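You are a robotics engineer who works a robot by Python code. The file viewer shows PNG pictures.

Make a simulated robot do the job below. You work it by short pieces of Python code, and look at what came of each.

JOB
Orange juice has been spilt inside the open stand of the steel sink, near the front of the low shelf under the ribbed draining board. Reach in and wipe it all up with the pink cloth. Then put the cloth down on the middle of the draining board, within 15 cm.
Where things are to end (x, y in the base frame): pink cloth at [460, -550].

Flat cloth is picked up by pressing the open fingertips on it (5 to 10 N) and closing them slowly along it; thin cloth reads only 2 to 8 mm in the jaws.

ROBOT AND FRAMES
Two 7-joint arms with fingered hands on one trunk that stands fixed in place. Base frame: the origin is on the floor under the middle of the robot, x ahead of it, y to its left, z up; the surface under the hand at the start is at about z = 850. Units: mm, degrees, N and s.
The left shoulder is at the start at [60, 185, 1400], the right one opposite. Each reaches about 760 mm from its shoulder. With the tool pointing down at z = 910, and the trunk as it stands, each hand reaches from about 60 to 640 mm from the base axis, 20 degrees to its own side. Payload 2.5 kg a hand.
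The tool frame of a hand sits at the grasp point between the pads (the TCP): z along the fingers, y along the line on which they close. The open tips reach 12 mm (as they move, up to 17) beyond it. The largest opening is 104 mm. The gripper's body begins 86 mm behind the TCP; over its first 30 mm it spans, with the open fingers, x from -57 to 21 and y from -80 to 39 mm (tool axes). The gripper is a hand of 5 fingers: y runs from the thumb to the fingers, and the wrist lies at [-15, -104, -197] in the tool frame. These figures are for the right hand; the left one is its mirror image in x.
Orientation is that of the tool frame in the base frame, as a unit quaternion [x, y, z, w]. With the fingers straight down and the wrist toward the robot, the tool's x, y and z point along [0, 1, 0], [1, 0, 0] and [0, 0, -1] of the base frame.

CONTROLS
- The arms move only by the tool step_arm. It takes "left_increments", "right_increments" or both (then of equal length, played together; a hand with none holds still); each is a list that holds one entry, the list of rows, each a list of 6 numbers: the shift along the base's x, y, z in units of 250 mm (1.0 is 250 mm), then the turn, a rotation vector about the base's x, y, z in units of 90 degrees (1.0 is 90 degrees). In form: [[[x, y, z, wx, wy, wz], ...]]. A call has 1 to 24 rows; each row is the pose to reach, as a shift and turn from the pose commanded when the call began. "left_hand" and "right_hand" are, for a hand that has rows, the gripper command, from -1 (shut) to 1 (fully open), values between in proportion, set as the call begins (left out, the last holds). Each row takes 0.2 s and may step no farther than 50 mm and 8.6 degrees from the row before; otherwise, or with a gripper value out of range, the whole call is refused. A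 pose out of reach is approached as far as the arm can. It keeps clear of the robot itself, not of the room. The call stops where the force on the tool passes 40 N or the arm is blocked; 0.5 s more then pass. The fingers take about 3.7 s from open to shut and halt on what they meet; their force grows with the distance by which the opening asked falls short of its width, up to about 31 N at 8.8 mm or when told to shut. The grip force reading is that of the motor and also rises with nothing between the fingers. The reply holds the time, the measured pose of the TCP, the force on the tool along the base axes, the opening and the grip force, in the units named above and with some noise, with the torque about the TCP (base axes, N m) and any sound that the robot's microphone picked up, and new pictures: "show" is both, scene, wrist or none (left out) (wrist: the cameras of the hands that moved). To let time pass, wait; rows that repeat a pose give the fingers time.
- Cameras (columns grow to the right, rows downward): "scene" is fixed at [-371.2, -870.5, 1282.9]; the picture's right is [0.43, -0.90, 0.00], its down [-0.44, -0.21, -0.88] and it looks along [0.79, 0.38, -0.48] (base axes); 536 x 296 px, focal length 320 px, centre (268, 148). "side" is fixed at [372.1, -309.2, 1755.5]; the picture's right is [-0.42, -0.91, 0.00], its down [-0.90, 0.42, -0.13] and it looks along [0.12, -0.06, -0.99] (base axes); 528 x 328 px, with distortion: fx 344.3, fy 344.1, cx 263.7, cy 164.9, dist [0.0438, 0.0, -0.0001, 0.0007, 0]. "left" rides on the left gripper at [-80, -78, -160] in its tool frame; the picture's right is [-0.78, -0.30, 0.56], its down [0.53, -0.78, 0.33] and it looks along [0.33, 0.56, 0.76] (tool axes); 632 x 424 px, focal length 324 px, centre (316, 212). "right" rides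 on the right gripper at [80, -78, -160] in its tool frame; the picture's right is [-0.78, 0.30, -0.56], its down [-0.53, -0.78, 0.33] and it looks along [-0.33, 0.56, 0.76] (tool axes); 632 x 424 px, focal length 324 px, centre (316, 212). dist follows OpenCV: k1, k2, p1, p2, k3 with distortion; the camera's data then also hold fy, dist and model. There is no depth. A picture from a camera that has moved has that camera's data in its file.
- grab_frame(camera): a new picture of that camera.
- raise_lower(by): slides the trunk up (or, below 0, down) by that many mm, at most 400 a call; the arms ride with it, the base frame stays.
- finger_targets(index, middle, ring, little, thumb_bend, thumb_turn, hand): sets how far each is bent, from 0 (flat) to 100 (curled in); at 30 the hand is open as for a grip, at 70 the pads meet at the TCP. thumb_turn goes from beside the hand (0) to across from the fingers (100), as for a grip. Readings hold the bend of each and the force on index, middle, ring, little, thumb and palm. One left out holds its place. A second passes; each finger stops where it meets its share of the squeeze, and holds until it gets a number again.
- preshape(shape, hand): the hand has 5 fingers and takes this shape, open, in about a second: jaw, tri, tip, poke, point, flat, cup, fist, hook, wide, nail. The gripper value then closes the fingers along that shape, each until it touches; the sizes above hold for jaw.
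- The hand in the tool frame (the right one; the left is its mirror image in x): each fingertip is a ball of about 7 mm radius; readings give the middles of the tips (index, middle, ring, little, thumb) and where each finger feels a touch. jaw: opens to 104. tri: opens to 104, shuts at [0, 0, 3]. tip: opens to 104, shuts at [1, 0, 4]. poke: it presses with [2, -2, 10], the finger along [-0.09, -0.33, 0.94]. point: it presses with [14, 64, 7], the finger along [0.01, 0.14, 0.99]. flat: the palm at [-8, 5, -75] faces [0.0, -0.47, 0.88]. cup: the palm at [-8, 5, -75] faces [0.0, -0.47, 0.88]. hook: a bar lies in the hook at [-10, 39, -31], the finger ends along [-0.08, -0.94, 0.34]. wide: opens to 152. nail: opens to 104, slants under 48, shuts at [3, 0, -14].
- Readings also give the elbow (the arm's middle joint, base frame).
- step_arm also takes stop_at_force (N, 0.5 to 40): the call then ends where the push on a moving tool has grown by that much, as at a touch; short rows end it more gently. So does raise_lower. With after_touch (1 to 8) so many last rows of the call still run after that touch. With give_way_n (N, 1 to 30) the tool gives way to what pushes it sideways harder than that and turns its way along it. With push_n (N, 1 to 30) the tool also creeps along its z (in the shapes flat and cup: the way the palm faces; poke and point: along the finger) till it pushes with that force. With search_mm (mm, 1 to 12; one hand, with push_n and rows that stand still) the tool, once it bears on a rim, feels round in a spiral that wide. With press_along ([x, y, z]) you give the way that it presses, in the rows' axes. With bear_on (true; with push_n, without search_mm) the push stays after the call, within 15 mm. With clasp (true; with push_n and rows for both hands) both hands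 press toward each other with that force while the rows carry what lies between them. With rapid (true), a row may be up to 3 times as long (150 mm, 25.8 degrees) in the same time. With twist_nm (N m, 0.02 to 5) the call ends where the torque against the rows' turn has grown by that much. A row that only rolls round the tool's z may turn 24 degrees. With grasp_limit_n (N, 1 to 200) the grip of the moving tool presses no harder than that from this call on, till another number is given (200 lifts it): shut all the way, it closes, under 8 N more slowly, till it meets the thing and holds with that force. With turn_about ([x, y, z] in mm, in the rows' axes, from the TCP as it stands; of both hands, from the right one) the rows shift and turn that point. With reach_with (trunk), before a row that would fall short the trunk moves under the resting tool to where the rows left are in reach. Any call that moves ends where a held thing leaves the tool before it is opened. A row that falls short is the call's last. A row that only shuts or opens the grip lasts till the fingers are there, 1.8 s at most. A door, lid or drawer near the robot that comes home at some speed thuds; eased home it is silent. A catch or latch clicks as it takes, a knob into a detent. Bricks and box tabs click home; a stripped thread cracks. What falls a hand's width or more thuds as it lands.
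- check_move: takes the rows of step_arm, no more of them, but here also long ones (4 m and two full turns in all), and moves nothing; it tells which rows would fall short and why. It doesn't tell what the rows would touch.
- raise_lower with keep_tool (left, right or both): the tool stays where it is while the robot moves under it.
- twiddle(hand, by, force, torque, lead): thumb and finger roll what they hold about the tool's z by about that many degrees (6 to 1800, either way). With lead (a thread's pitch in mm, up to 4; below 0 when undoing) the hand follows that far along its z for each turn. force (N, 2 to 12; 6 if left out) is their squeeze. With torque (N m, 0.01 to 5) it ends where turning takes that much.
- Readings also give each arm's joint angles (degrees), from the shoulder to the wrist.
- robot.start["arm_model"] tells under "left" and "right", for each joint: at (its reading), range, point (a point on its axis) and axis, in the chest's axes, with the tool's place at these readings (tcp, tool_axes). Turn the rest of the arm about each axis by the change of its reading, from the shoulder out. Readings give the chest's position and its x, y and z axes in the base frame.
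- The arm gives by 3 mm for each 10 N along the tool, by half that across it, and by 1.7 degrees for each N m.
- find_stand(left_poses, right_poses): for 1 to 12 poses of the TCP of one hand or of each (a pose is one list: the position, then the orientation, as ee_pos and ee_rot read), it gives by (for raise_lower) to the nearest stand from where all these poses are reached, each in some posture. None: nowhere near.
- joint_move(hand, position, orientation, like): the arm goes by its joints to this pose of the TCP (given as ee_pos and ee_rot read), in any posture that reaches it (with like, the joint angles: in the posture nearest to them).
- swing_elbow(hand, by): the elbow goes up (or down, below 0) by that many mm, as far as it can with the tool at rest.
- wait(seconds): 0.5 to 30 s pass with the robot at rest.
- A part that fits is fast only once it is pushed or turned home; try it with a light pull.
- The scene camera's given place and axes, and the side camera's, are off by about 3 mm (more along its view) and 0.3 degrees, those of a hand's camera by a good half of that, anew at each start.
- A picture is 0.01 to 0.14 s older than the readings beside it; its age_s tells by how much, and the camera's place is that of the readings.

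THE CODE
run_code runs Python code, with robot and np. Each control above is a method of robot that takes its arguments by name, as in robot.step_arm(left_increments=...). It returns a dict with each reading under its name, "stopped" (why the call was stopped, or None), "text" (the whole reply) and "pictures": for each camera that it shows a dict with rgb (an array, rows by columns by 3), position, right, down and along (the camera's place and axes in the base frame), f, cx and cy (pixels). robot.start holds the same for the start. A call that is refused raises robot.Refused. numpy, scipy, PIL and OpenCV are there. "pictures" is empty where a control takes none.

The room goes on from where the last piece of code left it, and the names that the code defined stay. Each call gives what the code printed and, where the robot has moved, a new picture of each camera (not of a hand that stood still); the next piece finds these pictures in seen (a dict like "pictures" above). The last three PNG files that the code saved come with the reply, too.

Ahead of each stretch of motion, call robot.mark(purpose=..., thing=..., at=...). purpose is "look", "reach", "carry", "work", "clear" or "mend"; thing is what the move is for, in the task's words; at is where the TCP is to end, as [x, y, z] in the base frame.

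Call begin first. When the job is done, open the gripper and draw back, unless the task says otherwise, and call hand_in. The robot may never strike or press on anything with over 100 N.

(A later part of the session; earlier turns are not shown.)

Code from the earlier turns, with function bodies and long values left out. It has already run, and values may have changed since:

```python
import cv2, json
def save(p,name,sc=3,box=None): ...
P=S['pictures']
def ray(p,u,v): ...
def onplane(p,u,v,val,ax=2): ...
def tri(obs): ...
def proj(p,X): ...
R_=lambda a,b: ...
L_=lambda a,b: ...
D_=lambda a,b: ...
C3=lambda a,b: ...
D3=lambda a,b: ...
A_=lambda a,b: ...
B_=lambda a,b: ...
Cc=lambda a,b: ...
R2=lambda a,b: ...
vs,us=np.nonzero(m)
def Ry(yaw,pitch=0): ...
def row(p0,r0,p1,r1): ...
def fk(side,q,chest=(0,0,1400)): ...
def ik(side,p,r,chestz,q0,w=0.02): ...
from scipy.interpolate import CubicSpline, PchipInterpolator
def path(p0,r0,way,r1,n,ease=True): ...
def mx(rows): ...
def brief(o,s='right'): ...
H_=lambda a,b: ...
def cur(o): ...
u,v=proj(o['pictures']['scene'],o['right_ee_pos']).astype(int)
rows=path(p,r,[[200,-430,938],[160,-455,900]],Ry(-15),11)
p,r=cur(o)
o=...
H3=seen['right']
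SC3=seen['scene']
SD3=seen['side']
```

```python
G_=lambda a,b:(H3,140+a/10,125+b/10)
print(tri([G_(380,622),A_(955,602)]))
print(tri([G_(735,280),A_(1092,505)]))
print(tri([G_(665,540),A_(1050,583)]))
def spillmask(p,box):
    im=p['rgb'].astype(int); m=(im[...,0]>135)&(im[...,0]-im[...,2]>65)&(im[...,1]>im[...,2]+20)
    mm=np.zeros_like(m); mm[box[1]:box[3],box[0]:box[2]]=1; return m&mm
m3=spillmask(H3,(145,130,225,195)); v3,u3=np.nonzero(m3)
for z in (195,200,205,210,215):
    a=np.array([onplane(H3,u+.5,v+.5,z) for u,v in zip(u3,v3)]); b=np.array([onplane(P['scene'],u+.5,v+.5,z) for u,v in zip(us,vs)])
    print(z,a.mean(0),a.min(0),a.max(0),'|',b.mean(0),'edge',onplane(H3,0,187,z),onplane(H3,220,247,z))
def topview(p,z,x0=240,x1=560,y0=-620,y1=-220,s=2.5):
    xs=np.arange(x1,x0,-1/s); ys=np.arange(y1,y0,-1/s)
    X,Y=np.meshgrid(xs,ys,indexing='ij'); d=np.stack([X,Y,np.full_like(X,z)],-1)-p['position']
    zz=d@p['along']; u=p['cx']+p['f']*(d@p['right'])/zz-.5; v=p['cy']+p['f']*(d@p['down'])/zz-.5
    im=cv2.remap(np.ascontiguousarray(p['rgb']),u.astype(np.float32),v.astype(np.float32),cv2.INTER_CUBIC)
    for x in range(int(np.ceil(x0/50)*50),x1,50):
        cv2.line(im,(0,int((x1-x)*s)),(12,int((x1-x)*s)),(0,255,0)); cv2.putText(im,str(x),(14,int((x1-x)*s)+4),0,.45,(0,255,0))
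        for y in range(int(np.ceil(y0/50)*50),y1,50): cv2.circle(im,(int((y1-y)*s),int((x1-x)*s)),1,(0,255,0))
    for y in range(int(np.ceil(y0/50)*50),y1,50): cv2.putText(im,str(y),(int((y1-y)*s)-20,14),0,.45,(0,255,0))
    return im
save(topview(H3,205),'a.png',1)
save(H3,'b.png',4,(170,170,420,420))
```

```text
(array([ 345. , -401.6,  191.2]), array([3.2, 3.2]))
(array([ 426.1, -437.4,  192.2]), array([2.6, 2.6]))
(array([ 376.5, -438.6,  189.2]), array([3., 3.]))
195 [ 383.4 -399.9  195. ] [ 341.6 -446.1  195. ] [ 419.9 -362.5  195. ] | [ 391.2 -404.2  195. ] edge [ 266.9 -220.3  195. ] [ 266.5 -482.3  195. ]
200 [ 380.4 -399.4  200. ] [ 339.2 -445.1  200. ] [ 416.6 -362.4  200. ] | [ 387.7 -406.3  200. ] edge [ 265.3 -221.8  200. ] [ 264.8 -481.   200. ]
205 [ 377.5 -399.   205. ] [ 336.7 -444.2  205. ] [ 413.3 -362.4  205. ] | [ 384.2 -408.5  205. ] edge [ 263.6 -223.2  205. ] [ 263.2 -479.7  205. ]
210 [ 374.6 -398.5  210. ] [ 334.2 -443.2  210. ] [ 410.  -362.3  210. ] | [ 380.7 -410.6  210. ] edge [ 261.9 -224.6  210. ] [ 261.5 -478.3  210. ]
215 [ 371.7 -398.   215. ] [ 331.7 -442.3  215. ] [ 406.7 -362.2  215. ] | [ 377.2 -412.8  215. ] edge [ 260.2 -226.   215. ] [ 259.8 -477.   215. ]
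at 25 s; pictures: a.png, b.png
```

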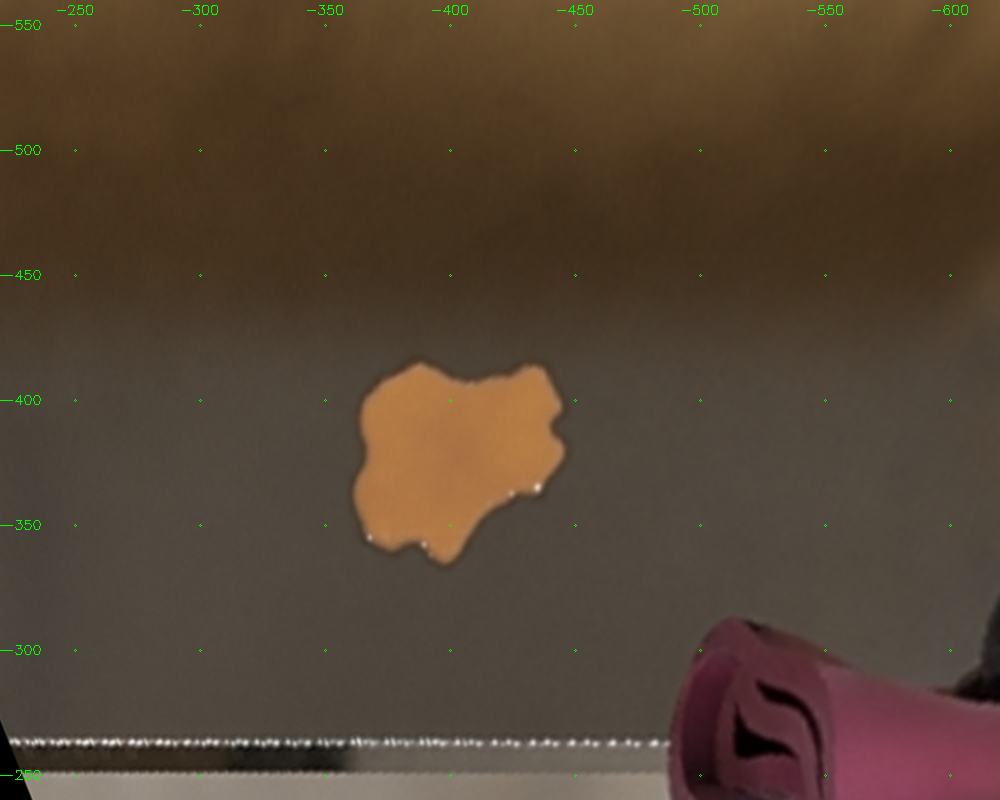

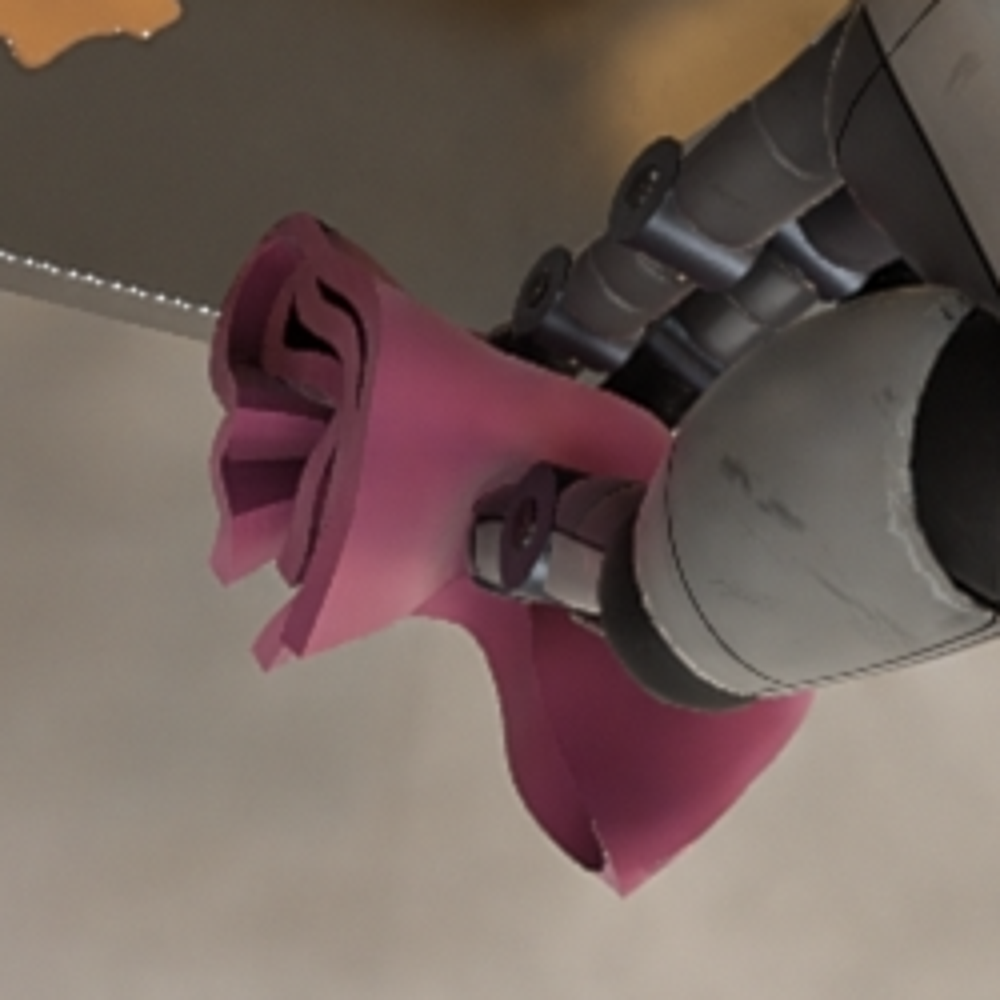

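```python
robot.mark(purpose='carry',thing='pink cloth',at=[318,-380,245])
o=robot.raise_lower(by=-195); brief(o); print(o['left_ee_pos'],o['left_contact_force'])
H4=robot.grab_frame(camera='right')['pictures']['right']
p,r=cur(o)
rows=path(p,r,[[260,-410,295],[318,-380,245]],Ry(-5),8)
ck=robot.check_move(right_increments=[rows+[row(p,r,q,Ry(-5)) for q in ([318,-380,215],[445,-380,215],[445,-430,215],[318,-430,215])]])['text']; print(mx(rows),ck)
if o['stopped'] is None and ck.startswith('every'):
    o=robot.step_arm(right_increments=[rows]); brief(o)
save(H4,'a.png',1.5)
```

```text
stopped None t 28.5
  right ee_pos [161.0, -454.0, 316.4]
  right ee_rot [0.794, 0.608, -0.001, -0.002]
  right contact_force [0.3, 0.0, 0.5]
  right finger_gap 0.0
  right grasp_force 31.0
  right finger forces [0.0, 0.1, 0.1, 0.0, 0.1, 0.0]
  right fingertips [[5.9, 5.8, 4.4], [-14.3, 7.5, 5.9], [-27.5, 2.5, 0.6], [-43.6, 1.5, -12.1], [-4.4, -16.5, 4.1]]
  right joint angles [-49.3, 12.4, 57.4, 115.0, 63.5, -57.8, -31.0]
  right elbow [-132.6, -257.0, 527.5]
  chest [-0.3, -0.5, 705.5]
[100.2, 451.0, 285.7] [-0.2, -0.2, -0.6]
(np.float64(28.782688083057288), np.float64(1.5611084656612773)) every row is in reach
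right fingertips at the last pose, as now bent (base frame): [[324.0, -424.0, 210.0], [323.0, -444.0, 209.0], [317.0, -458.0, 214.0], [315.0, -472.0, 227.0], [300.0, -432.0, 211.0]]
stopped None t 30.4
  right ee_pos [316.8, -378.0, 244.2]
  right ee_rot [0.737, 0.676, -0.001, -0.001]
  right contact_force [0.0, 0.0, -0.9]
  right finger_gap 0.0
  right grasp_force 31.1
  right finger forces [0.1, 0.0, 0.0, 0.0, 0.0, 0.0]
  right fingertips [[5.6, 7.0, 5.1], [-14.5, 6.2, 5.7], [-27.5, 2.5, 0.6], [-43.6, 1.5, -12.1], [-2.4, -16.1, 3.7]]
  right joint angles [-23.7, 18.3, 28.6, 102.5, 39.1, -53.7, -21.4]
  right elbow [-27.2, -277.4, 467.9]
  chest [-0.3, -0.5, 705.5]
at 30 s; pictures: scene, right, left, side, a.png
```

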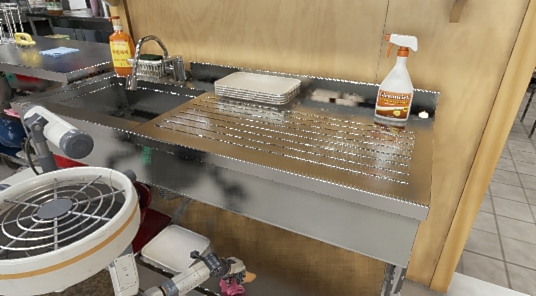

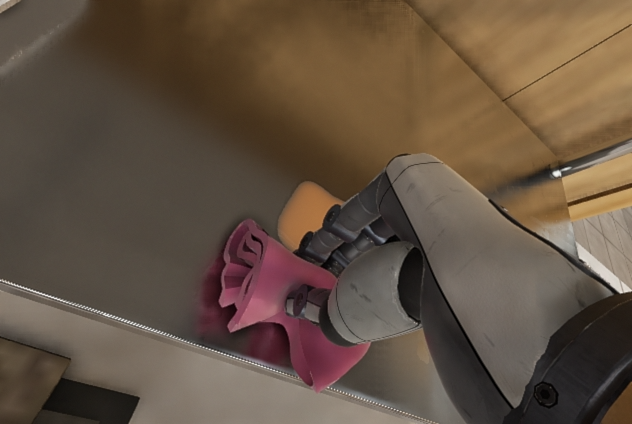

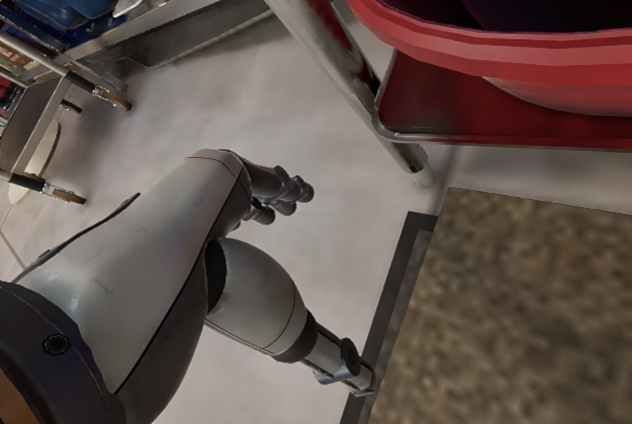

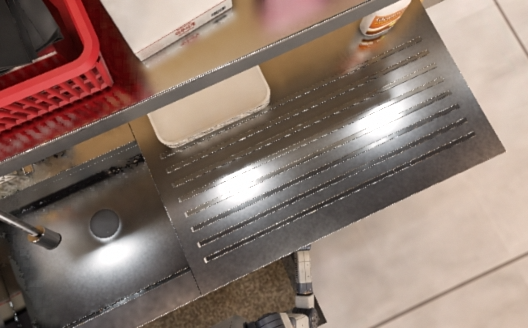

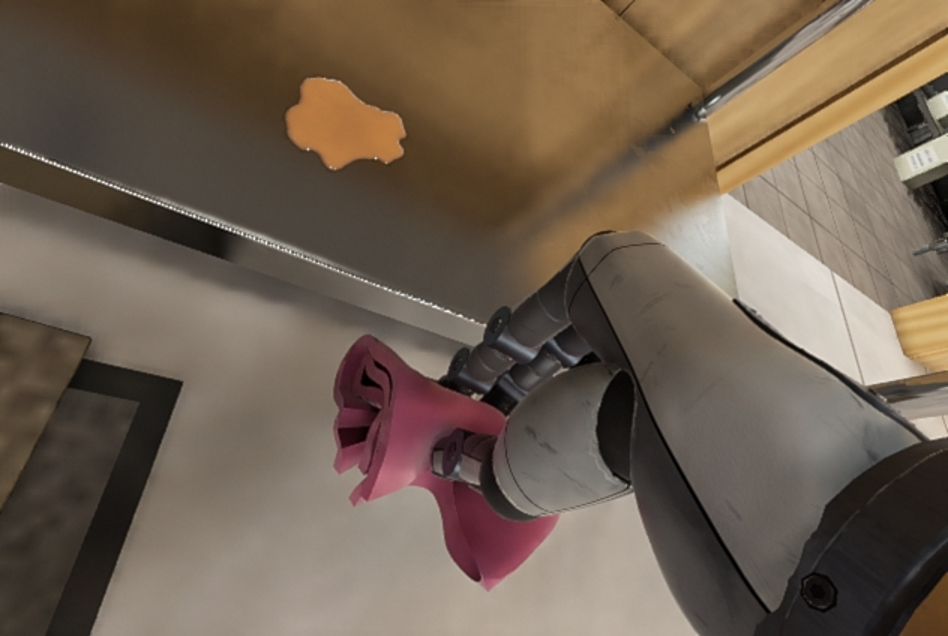

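```python
print(tri([G_(380,622),(H4,333/1.5,170/1.5)]))
robot.mark(purpose='work',thing='orange juice',at=[440,-378,220])
o=robot.step_arm(right_increments=[[[0]*6]*9],push_n=6); brief(o)
p,r=cur(o)
if o['stopped'] is None and o['right_contact_force'][2]>2:
    rows=[[12.3*i/250,0,0,0,0,0] for i in range(1,11)]
    o=robot.step_arm(right_increments=[rows],push_n=6); brief(o)
```

```text
(array([ 333.6, -398.8,  207.7]), array([0.3, 0.3]))
stopped None t 32.4
  right ee_pos [316.9, -378.8, 230.7]
  right ee_rot [0.737, 0.676, 0.001, 0.001]
  right contact_force [-1.0, 0.1, 4.5]
  right finger_gap 0.0
  right grasp_force 30.8
  right finger forces [0.0, 0.0, 0.0, 0.0, 0.0, 0.0]
  right fingertips [[5.6, 7.0, 5.1], [-14.5, 6.2, 5.7], [-27.5, 2.5, 0.6], [-43.6, 1.5, -12.1], [-2.3, -16.6, 4.7]]
  right joint angles [-23.1, 17.9, 27.6, 99.4, 39.3, -51.0, -23.0]
  right elbow [-22.8, -276.1, 462.7]
  chest [-0.4, -0.4, 705.5]
stopped None t 34.9
  right ee_pos [439.6, -380.4, 229.8]
  right ee_rot [0.737, 0.676, 0.0, 0.001]
  right contact_force [-1.7, 0.2, 5.4]
  right finger_gap 0.0
  right grasp_force 30.6
  right finger forces [0.0, 0.0, 0.0, 0.0, 0.1, 0.0]
  right fingertips [[5.6, 7.0, 5.1], [-14.5, 6.2, 5.7], [-27.5, 1.3, 1.1], [-43.6, 1.5, -12.1], [-2.3, -16.6, 4.7]]
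  right joint angles [3.3, 21.3, 17.1, 77.4, 30.9, -51.9, -19.6]
  right elbow [95.1, -289.3, 459.5]
  chest [-0.4, -0.4, 705.5]
at 35 s; pictures: scene, right, side
```

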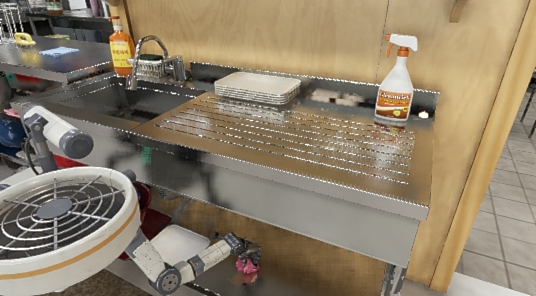

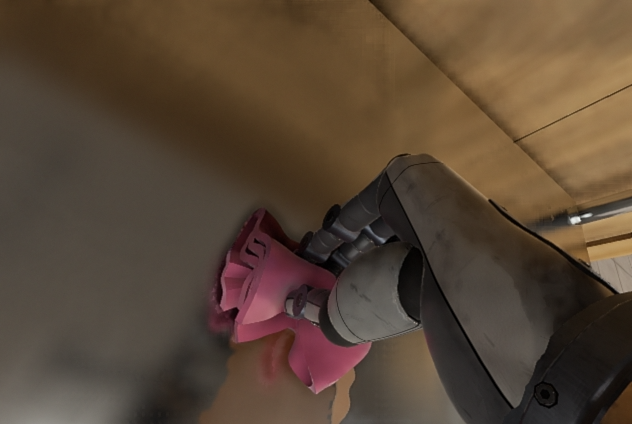

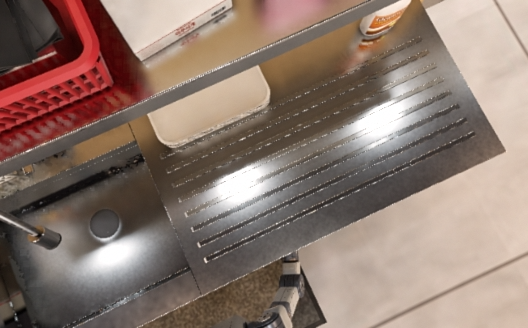

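```python
ZS=208
save(topview(seen['right'],ZS),'a.png',1)
save(seen['scene'],'b.png',10,(200,230,300,296))
save(topview(H4,ZS),'c.png',1)
```

```text
at 35 s; pictures: a.png, b.png, c.png
```

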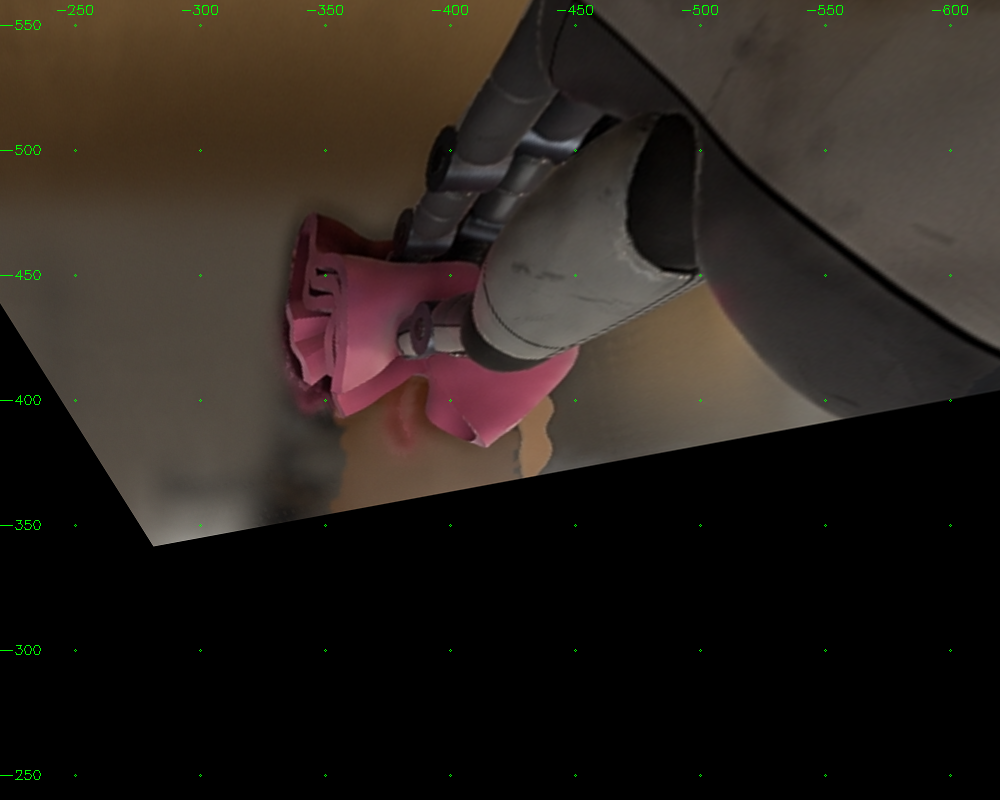

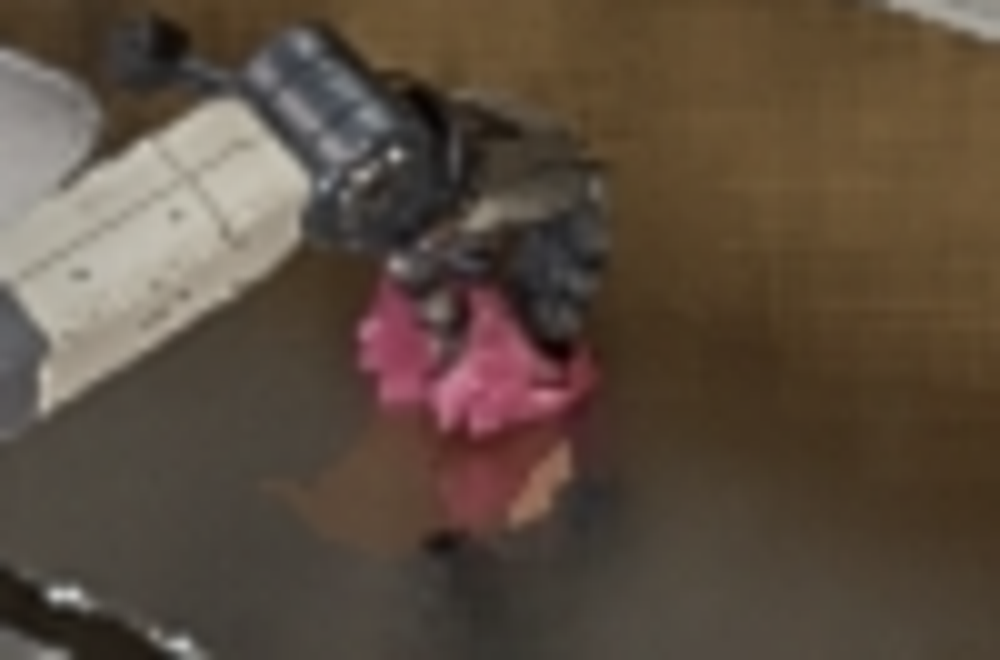

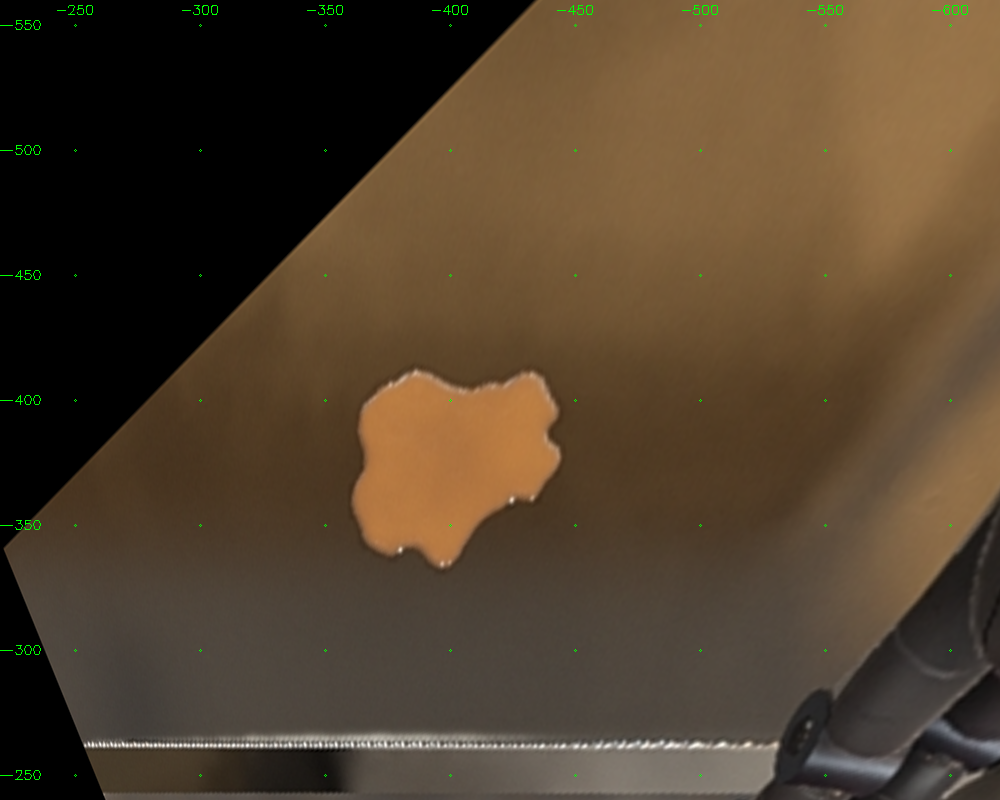

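```python
def wipe(o,way,step=14,push=6):
    p,r=cur(o)
    W=np.array([p[:2]]+list(way),float); d=np.r_[0,np.cumsum(np.linalg.norm(np.diff(W,axis=0),axis=1))]
    cs=PchipInterpolator(d,W); n=min(24,int(np.ceil(d[-1]/step)))
    rows=[list((cs(s)-p[:2])/250)+[0,0,0,0] for s in np.linspace(0,d[-1],n+1)[1:]]
    o=robot.step_arm(right_increments=[rows],push_n=push,show='both')
    print(o['stopped'],o['right_ee_pos'],o['right_contact_force'],o['right_fingertips'])
    return o
robot.mark(purpose='work',thing='orange juice',at=[445,-374,229])
o=wipe(o,[[445,-400],[430,-416],[335,-414],[315,-395],[330,-374],[445,-374]])
save(topview(o['pictures']['right'],ZS),'a.png',1)
save(o['pictures']['scene'],'b.png',10,(200,230,300,296))
```

```text
None [445.3, -372.9, 228.9] [-1.9, -0.2, 5.2] [[5.6, 7.0, 5.1], [-14.5, 6.2, 5.7], [-27.5, 1.3, 1.1], [-43.6, 1.5, -12.1], [-2.3, -16.6, 4.7]]
at 40 s; pictures: scene, right, side, a.png, b.png
```

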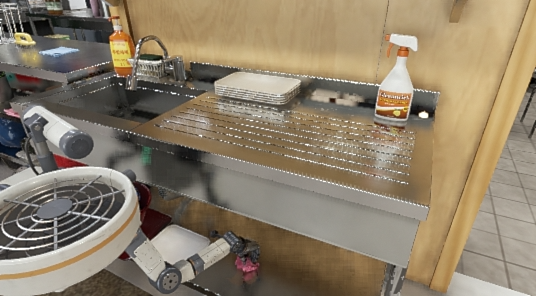

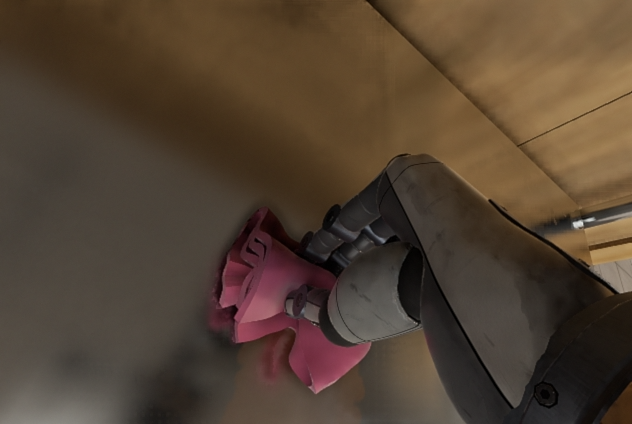

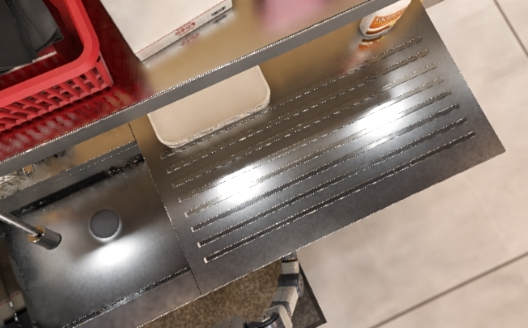

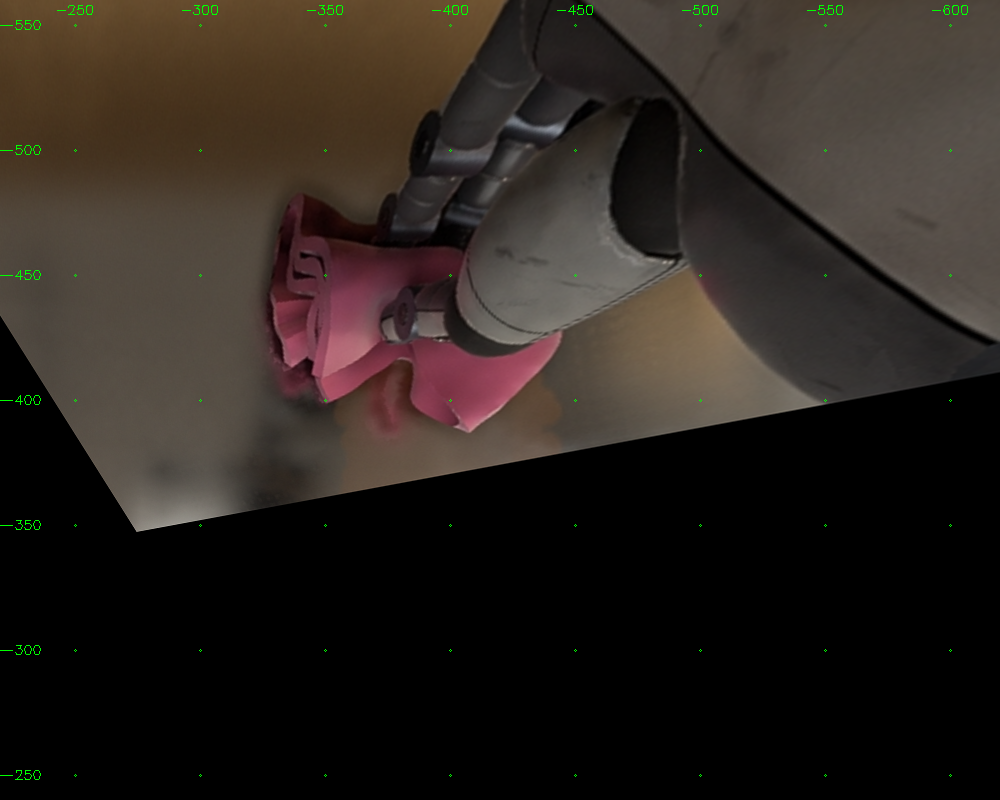

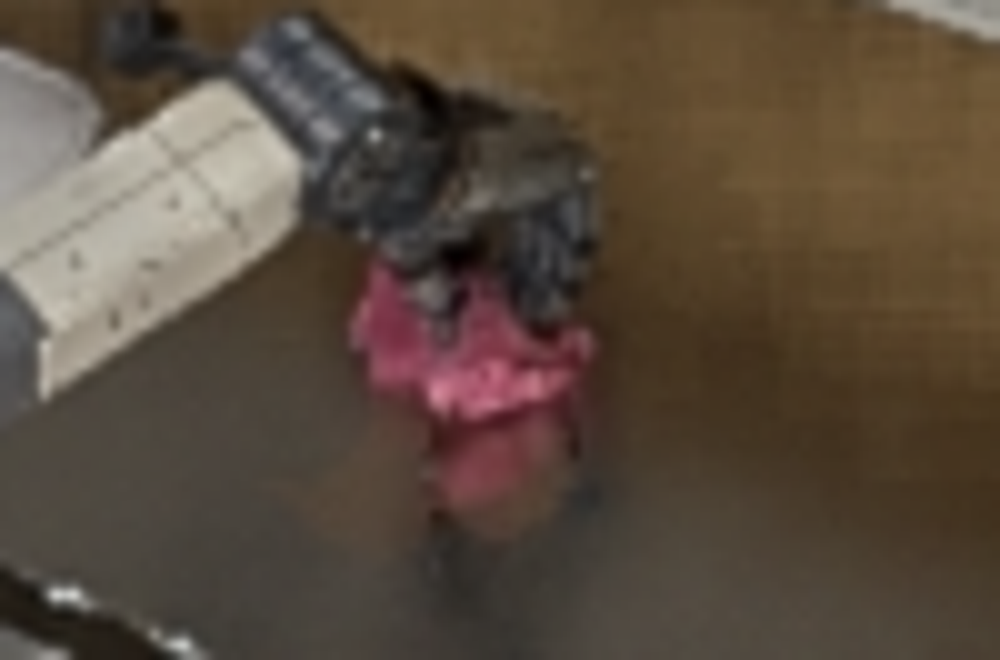

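```python
W2=o['pictures']
robot.mark(purpose='work',thing='orange juice',at=[445,-374,229])
o=wipe(o,[[448,-400],[432,-416],[335,-414],[313,-395],[330,-374],[445,-374]],push=8)
W3=o['pictures']
def chroma(im,g=6):
    a=cv2.GaussianBlur(im.astype(np.float32),(0,0),1.2); c=(a[...,0]-a[...,2])/(a.sum(-1)/3+5)
    return np.repeat(np.clip((c-0.1)*g*100,0,255)[...,None],3,-1).astype(np.uint8)
tv=lambda p:topview(p,ZS,280,500,-500,-290,2.5)
save(np.vstack([np.hstack([tv(W['right']) for W in (W2,W3)]),np.hstack([chroma(tv(W['right'])) for W in (W2,W3)])]),'a.png',1)
save(W3['scene'],'b.png',10,(200,230,300,296))
```

```text
None [445.0, -374.4, 228.1] [-1.8, 0.3, 6.3] [[5.6, 7.0, 5.1], [-14.5, 6.2, 5.7], [-27.5, 1.3, 1.1], [-43.6, 1.5, -12.1], [-2.3, -16.6, 4.7]]
at 45 s; pictures: scene, side, a.png, b.png
```

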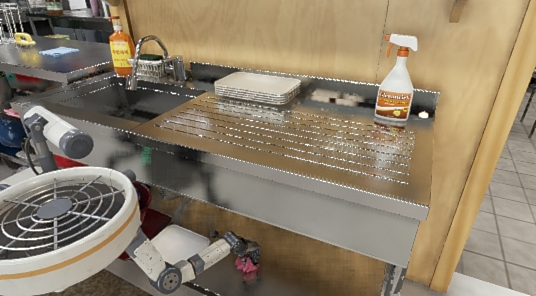

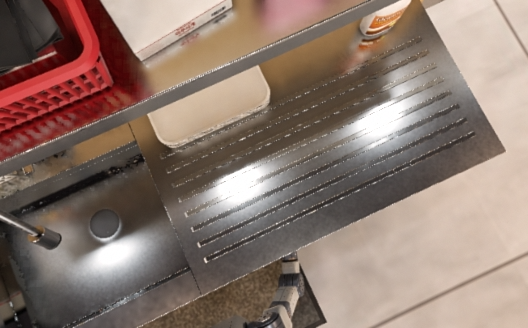

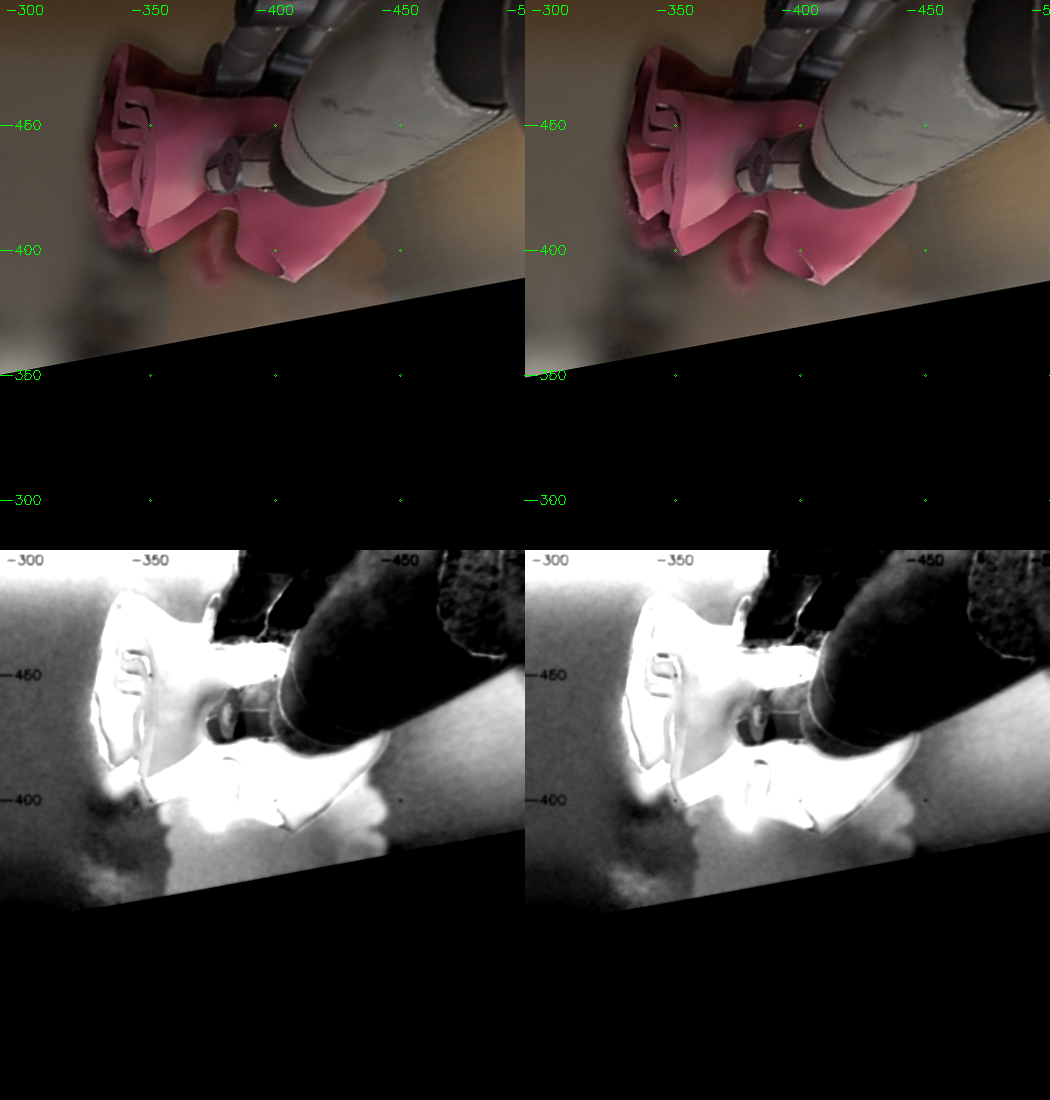

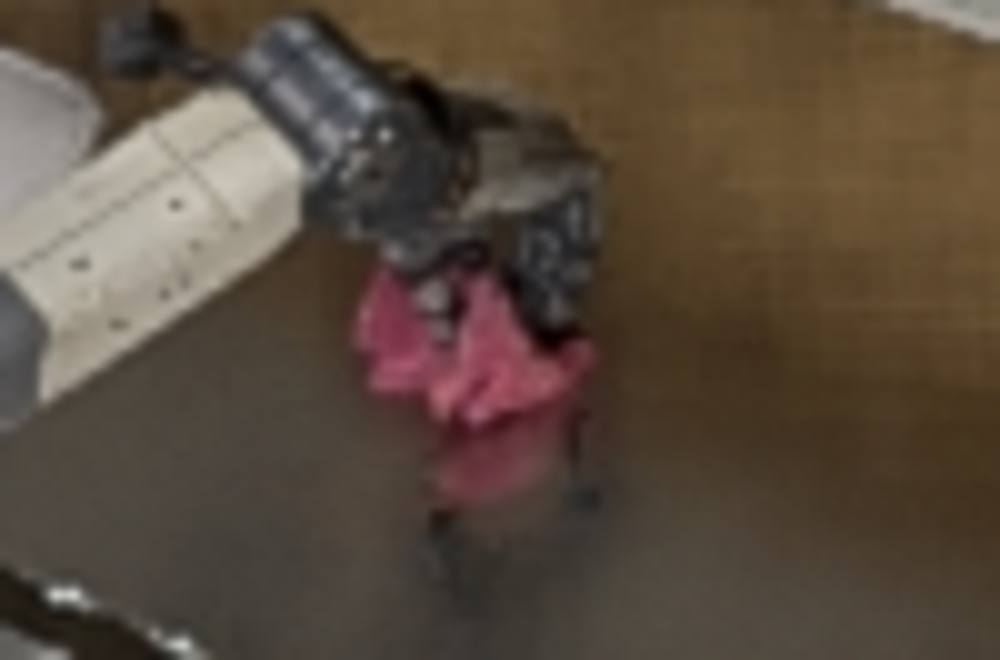

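```python
robot.mark(purpose='work',thing='orange juice',at=[452,-378,229])
o=wipe(o,[[455,-402],[438,-424],[335,-420],[310,-398],[328,-378],[452,-378]],push=8)
W4=o['pictures']
tv=lambda p:topview(p,ZS,340,500,-480,-310,2.5)
save(np.vstack([np.hstack([tv(W['right']) for W in (W2,W3,W4)]),np.hstack([chroma(tv(W['right'])) for W in (W2,W3,W4)])]),'a.png',1)
save(W4['scene'],'b.png',10,(200,230,300,296))
def col(p,x,y,k=3):
    u,v=np.round(proj(p,[x,y,ZS])).astype(int); return p['rgb'][v-k:v+k+1,u-k:u+k+1].reshape(-1,3).mean(0)
for W in (W2,W3,W4): print(col(W['right'],385,-362),col(W['right'],385,-351),col(W['right'],395,-438),col(W['right'],395,-450))
```

```text
None [451.4, -377.4, 228.7] [-2.2, 0.3, 6.6] [[5.6, 7.0, 5.1], [-14.5, 6.2, 5.7], [-27.5, 1.3, 1.1], [-43.6, 1.5, -12.1], [-2.3, -16.6, 4.7]]
[92.2 73.3 60.1] [67.9 62.  54.5] [91.3 70.8 54.4] [75.6 67.9 59. ]
[88.3 74.3 63.1] [70.4 64.2 56.3] [89.4 73.9 60.1] [81.4 73.  63.2]
[82.3 72.3 62.8] [71.7 66.2 58.8] [80.1 69.3 59.7] [75.5 68.4 60.5]
at 50 s; pictures: scene, right, side, a.png, b.png
```

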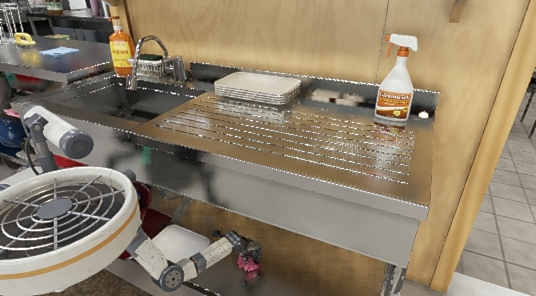

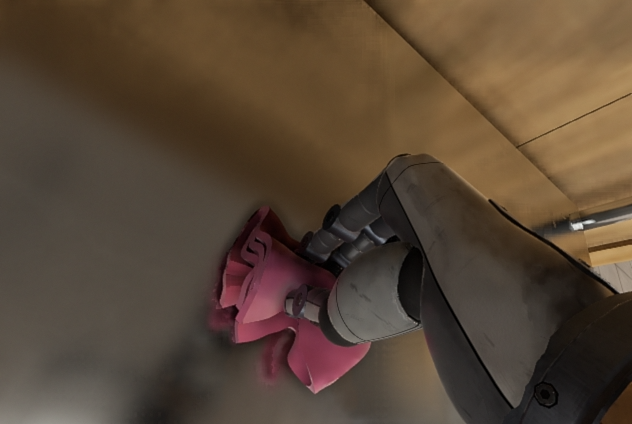

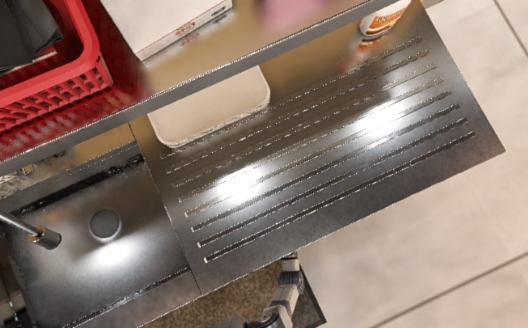

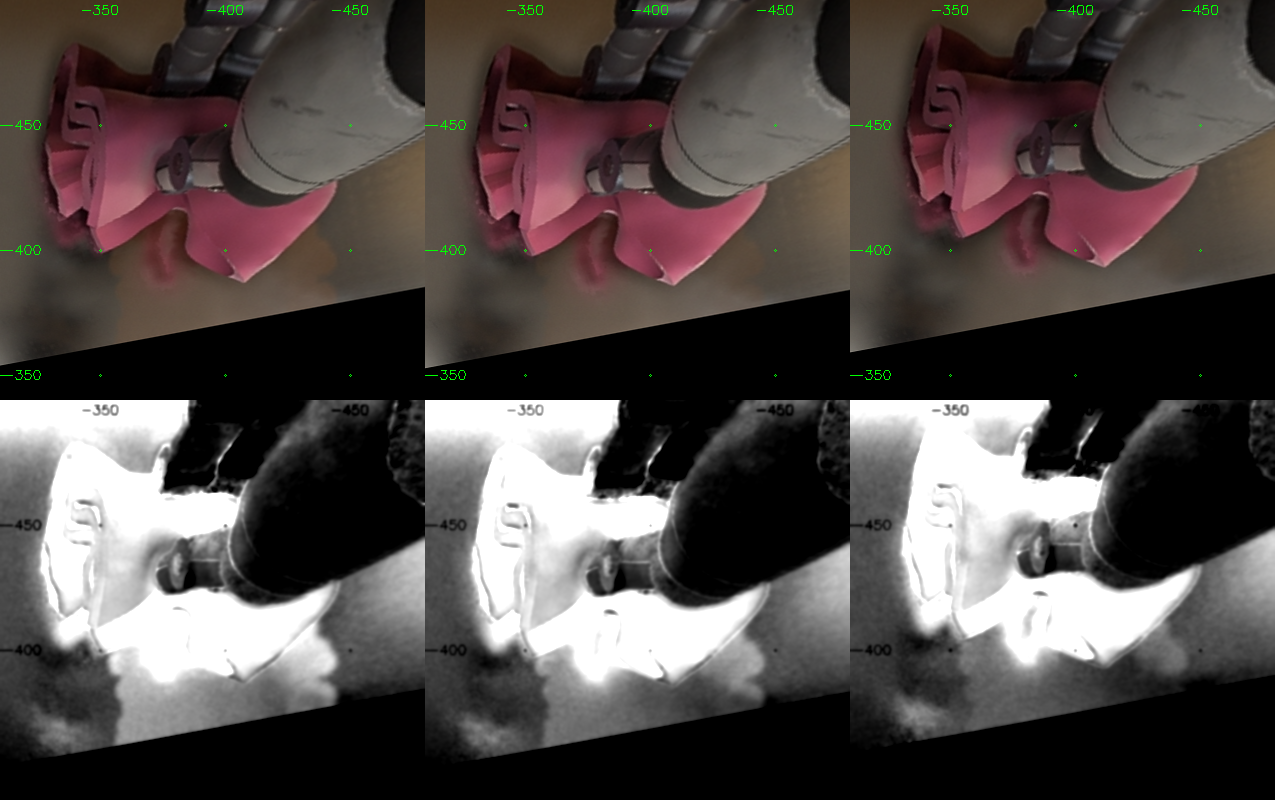

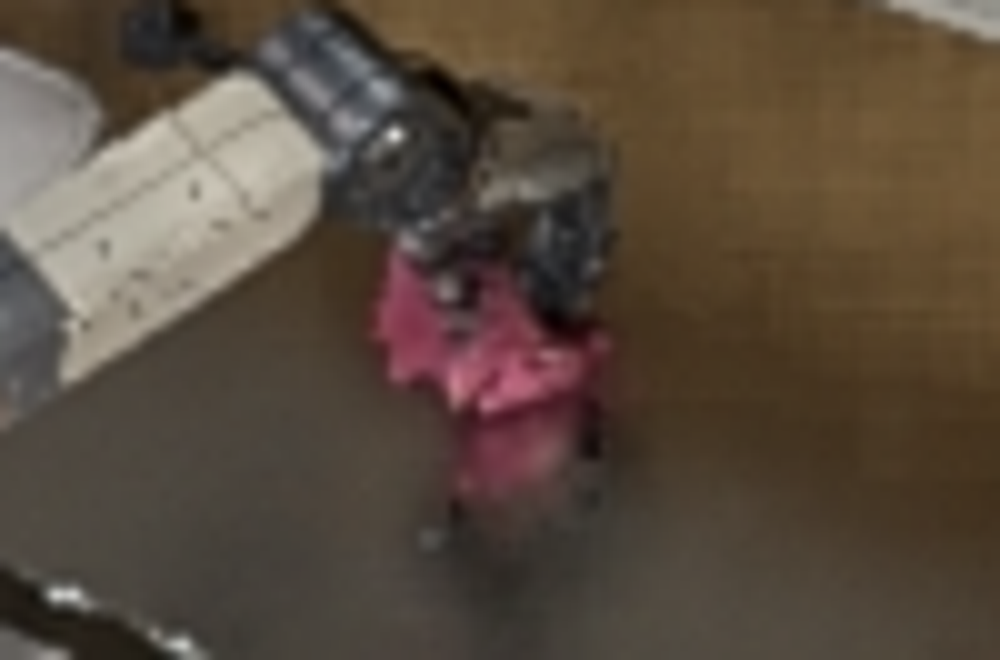

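```python
robot.mark(purpose='work',thing='orange juice',at=[312,-425,229])
o=wipe(o,[[457,-402],[440,-426],[335,-424],[312,-405],[330,-388],[452,-392]],push=8)
W5=o['pictures']
save(np.vstack([np.hstack([tv(W['right']) for W in (W3,W4,W5)]),np.hstack([chroma(tv(W['right'])) for W in (W3,W4,W5)])]),'a.png',1)
o=wipe(o,[[455,-408],[438,-422],[312,-425]],push=8)
W6=o['pictures']
t=topview(W6['right'],ZS,260,520,-500,-280,2.5)
save(np.hstack([t,chroma(t,4)]),'b.png',1)
```

```text
None [452.8, -392.2, 227.7] [-1.7, -0.2, 6.3] [[5.6, 7.0, 5.1], [-14.5, 6.2, 5.7], [-27.5, 1.3, 1.1], [-43.6, 1.5, -12.1], [-1.7, -16.2, 4.4]]
None [315.2, -425.6, 229.2] [3.0, 1.8, 7.4] [[5.6, 7.0, 5.1], [-14.5, 6.2, 5.7], [-27.5, 1.3, 1.1], [-43.6, 1.5, -12.1], [-1.7, -16.2, 4.4]]
at 58 s; pictures: scene, right, side, a.png, b.png
```

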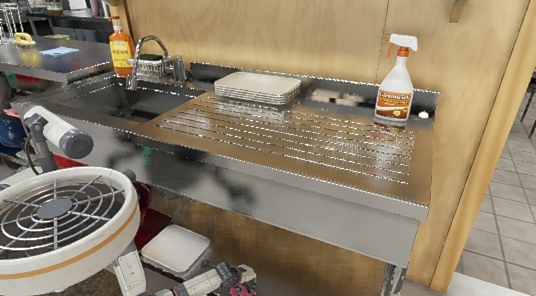

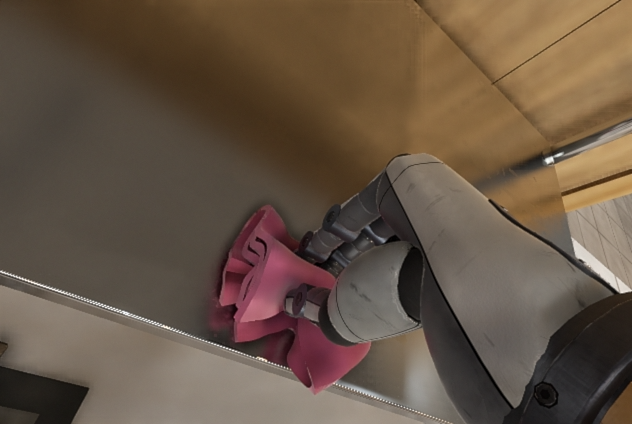

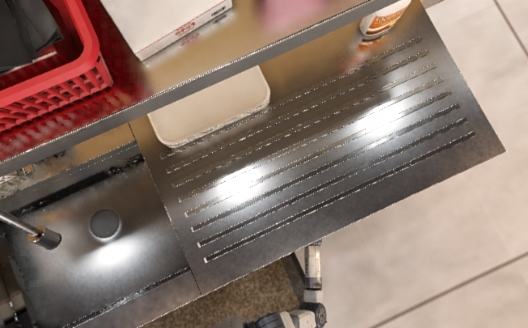

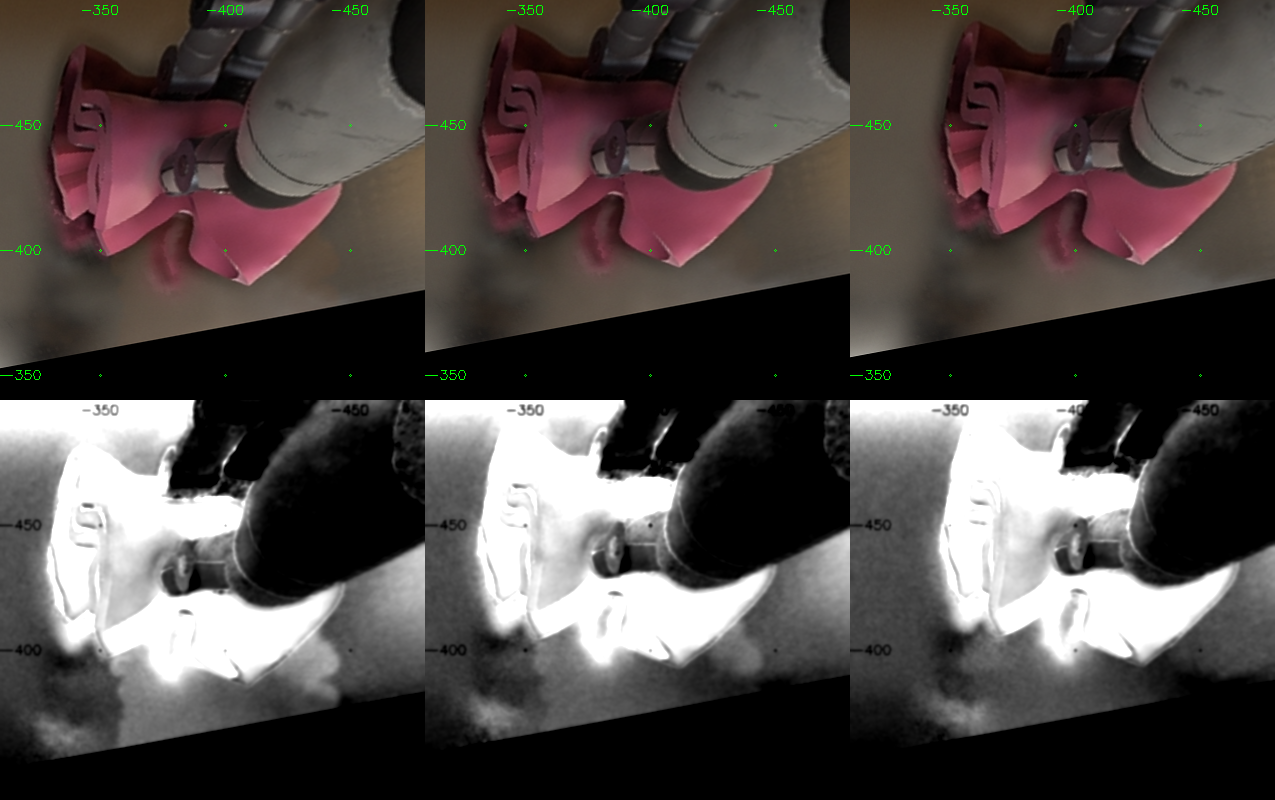

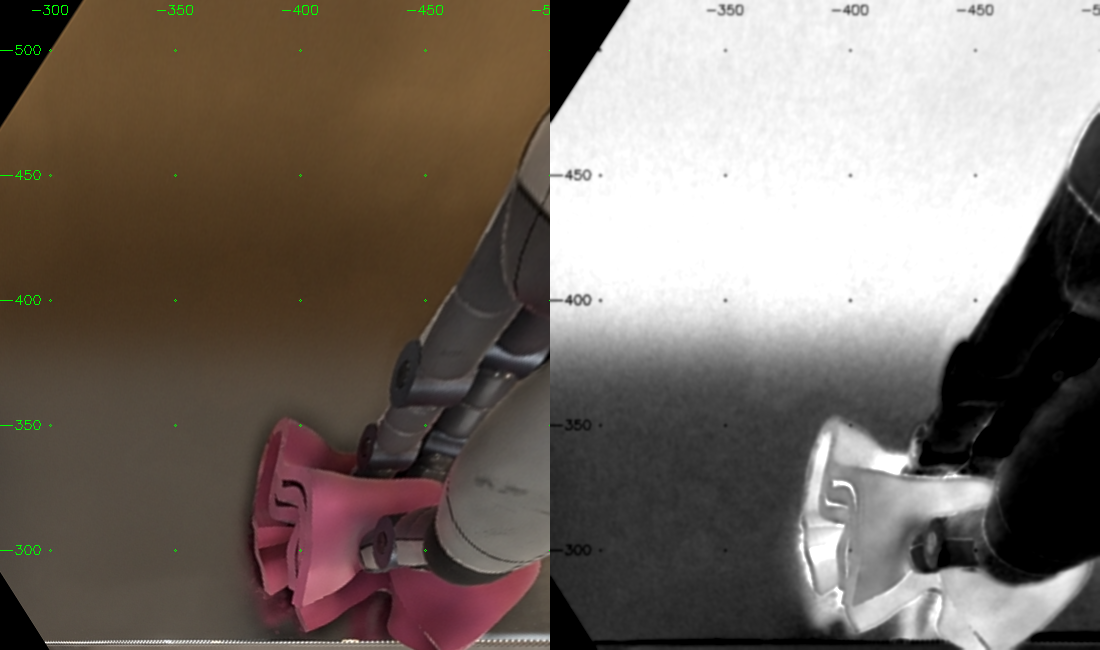

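```python
p,r=cur(o)
robot.mark(purpose='carry',thing='pink cloth',at=[160,-455,316])
rows=path(p,r,[[300,-428,268],[160,-455,319]],Ry(-15),8)
ck=robot.check_move(right_increments=[rows])['text'];print(mx(rows),ck)
if ck.startswith('every'):
    o=robot.step_arm(right_increments=[rows],show='both'); brief(o)
    H5=o['pictures']['right']
    a=topview(H4,ZS,250,520,-520,-280,2.2); b=topview(H5,ZS,250,520,-520,-280,2.2)
    def flat(t,g=8):
        t=cv2.GaussianBlur(t.astype(np.float32),(0,0),1.5); return np.clip(128+g*(t-np.median(t,axis=1,keepdims=True)),0,255).astype(np.uint8)
    save(np.hstack([a,b,flat(b)]),'a.png',1)
    save(o['pictures']['scene'],'b.png',10,(200,230,300,296))
```

```text
(np.float64(30.646225901393336), np.float64(1.5431438657194578)) every row is in reach
right fingertips at the last pose, as now bent (base frame): [[164.0, -450.0, 308.0], [158.0, -469.0, 307.0], [150.0, -481.0, 312.0], [146.0, -496.0, 325.0], [140.0, -451.0, 309.0]]
stopped None t 60.4
  right ee_pos [157.3, -453.3, 312.2]
  right ee_rot [0.794, 0.608, -0.002, -0.005]
  right contact_force [-0.4, 0.1, -0.2]
  right finger_gap 0.0
  right grasp_force 30.4
  right finger forces [0.1, 0.0, 0.1, 0.1, 0.0, 0.1]
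  right fingertips [[5.6, 7.0, 5.1], [-14.5, 6.2, 5.7], [-28.0, 1.2, 1.3], [-43.6, 1.5, -12.1], [-3.6, -15.7, 4.7]]
  right joint angles [-51.6, 13.7, 56.0, 113.9, 65.0, -55.1, -30.8]
  right elbow [-134.2, -263.8, 534.4]
  chest [-0.3, -0.5, 705.3]
at 60 s; pictures: scene, right, side, a.png, b.png
```

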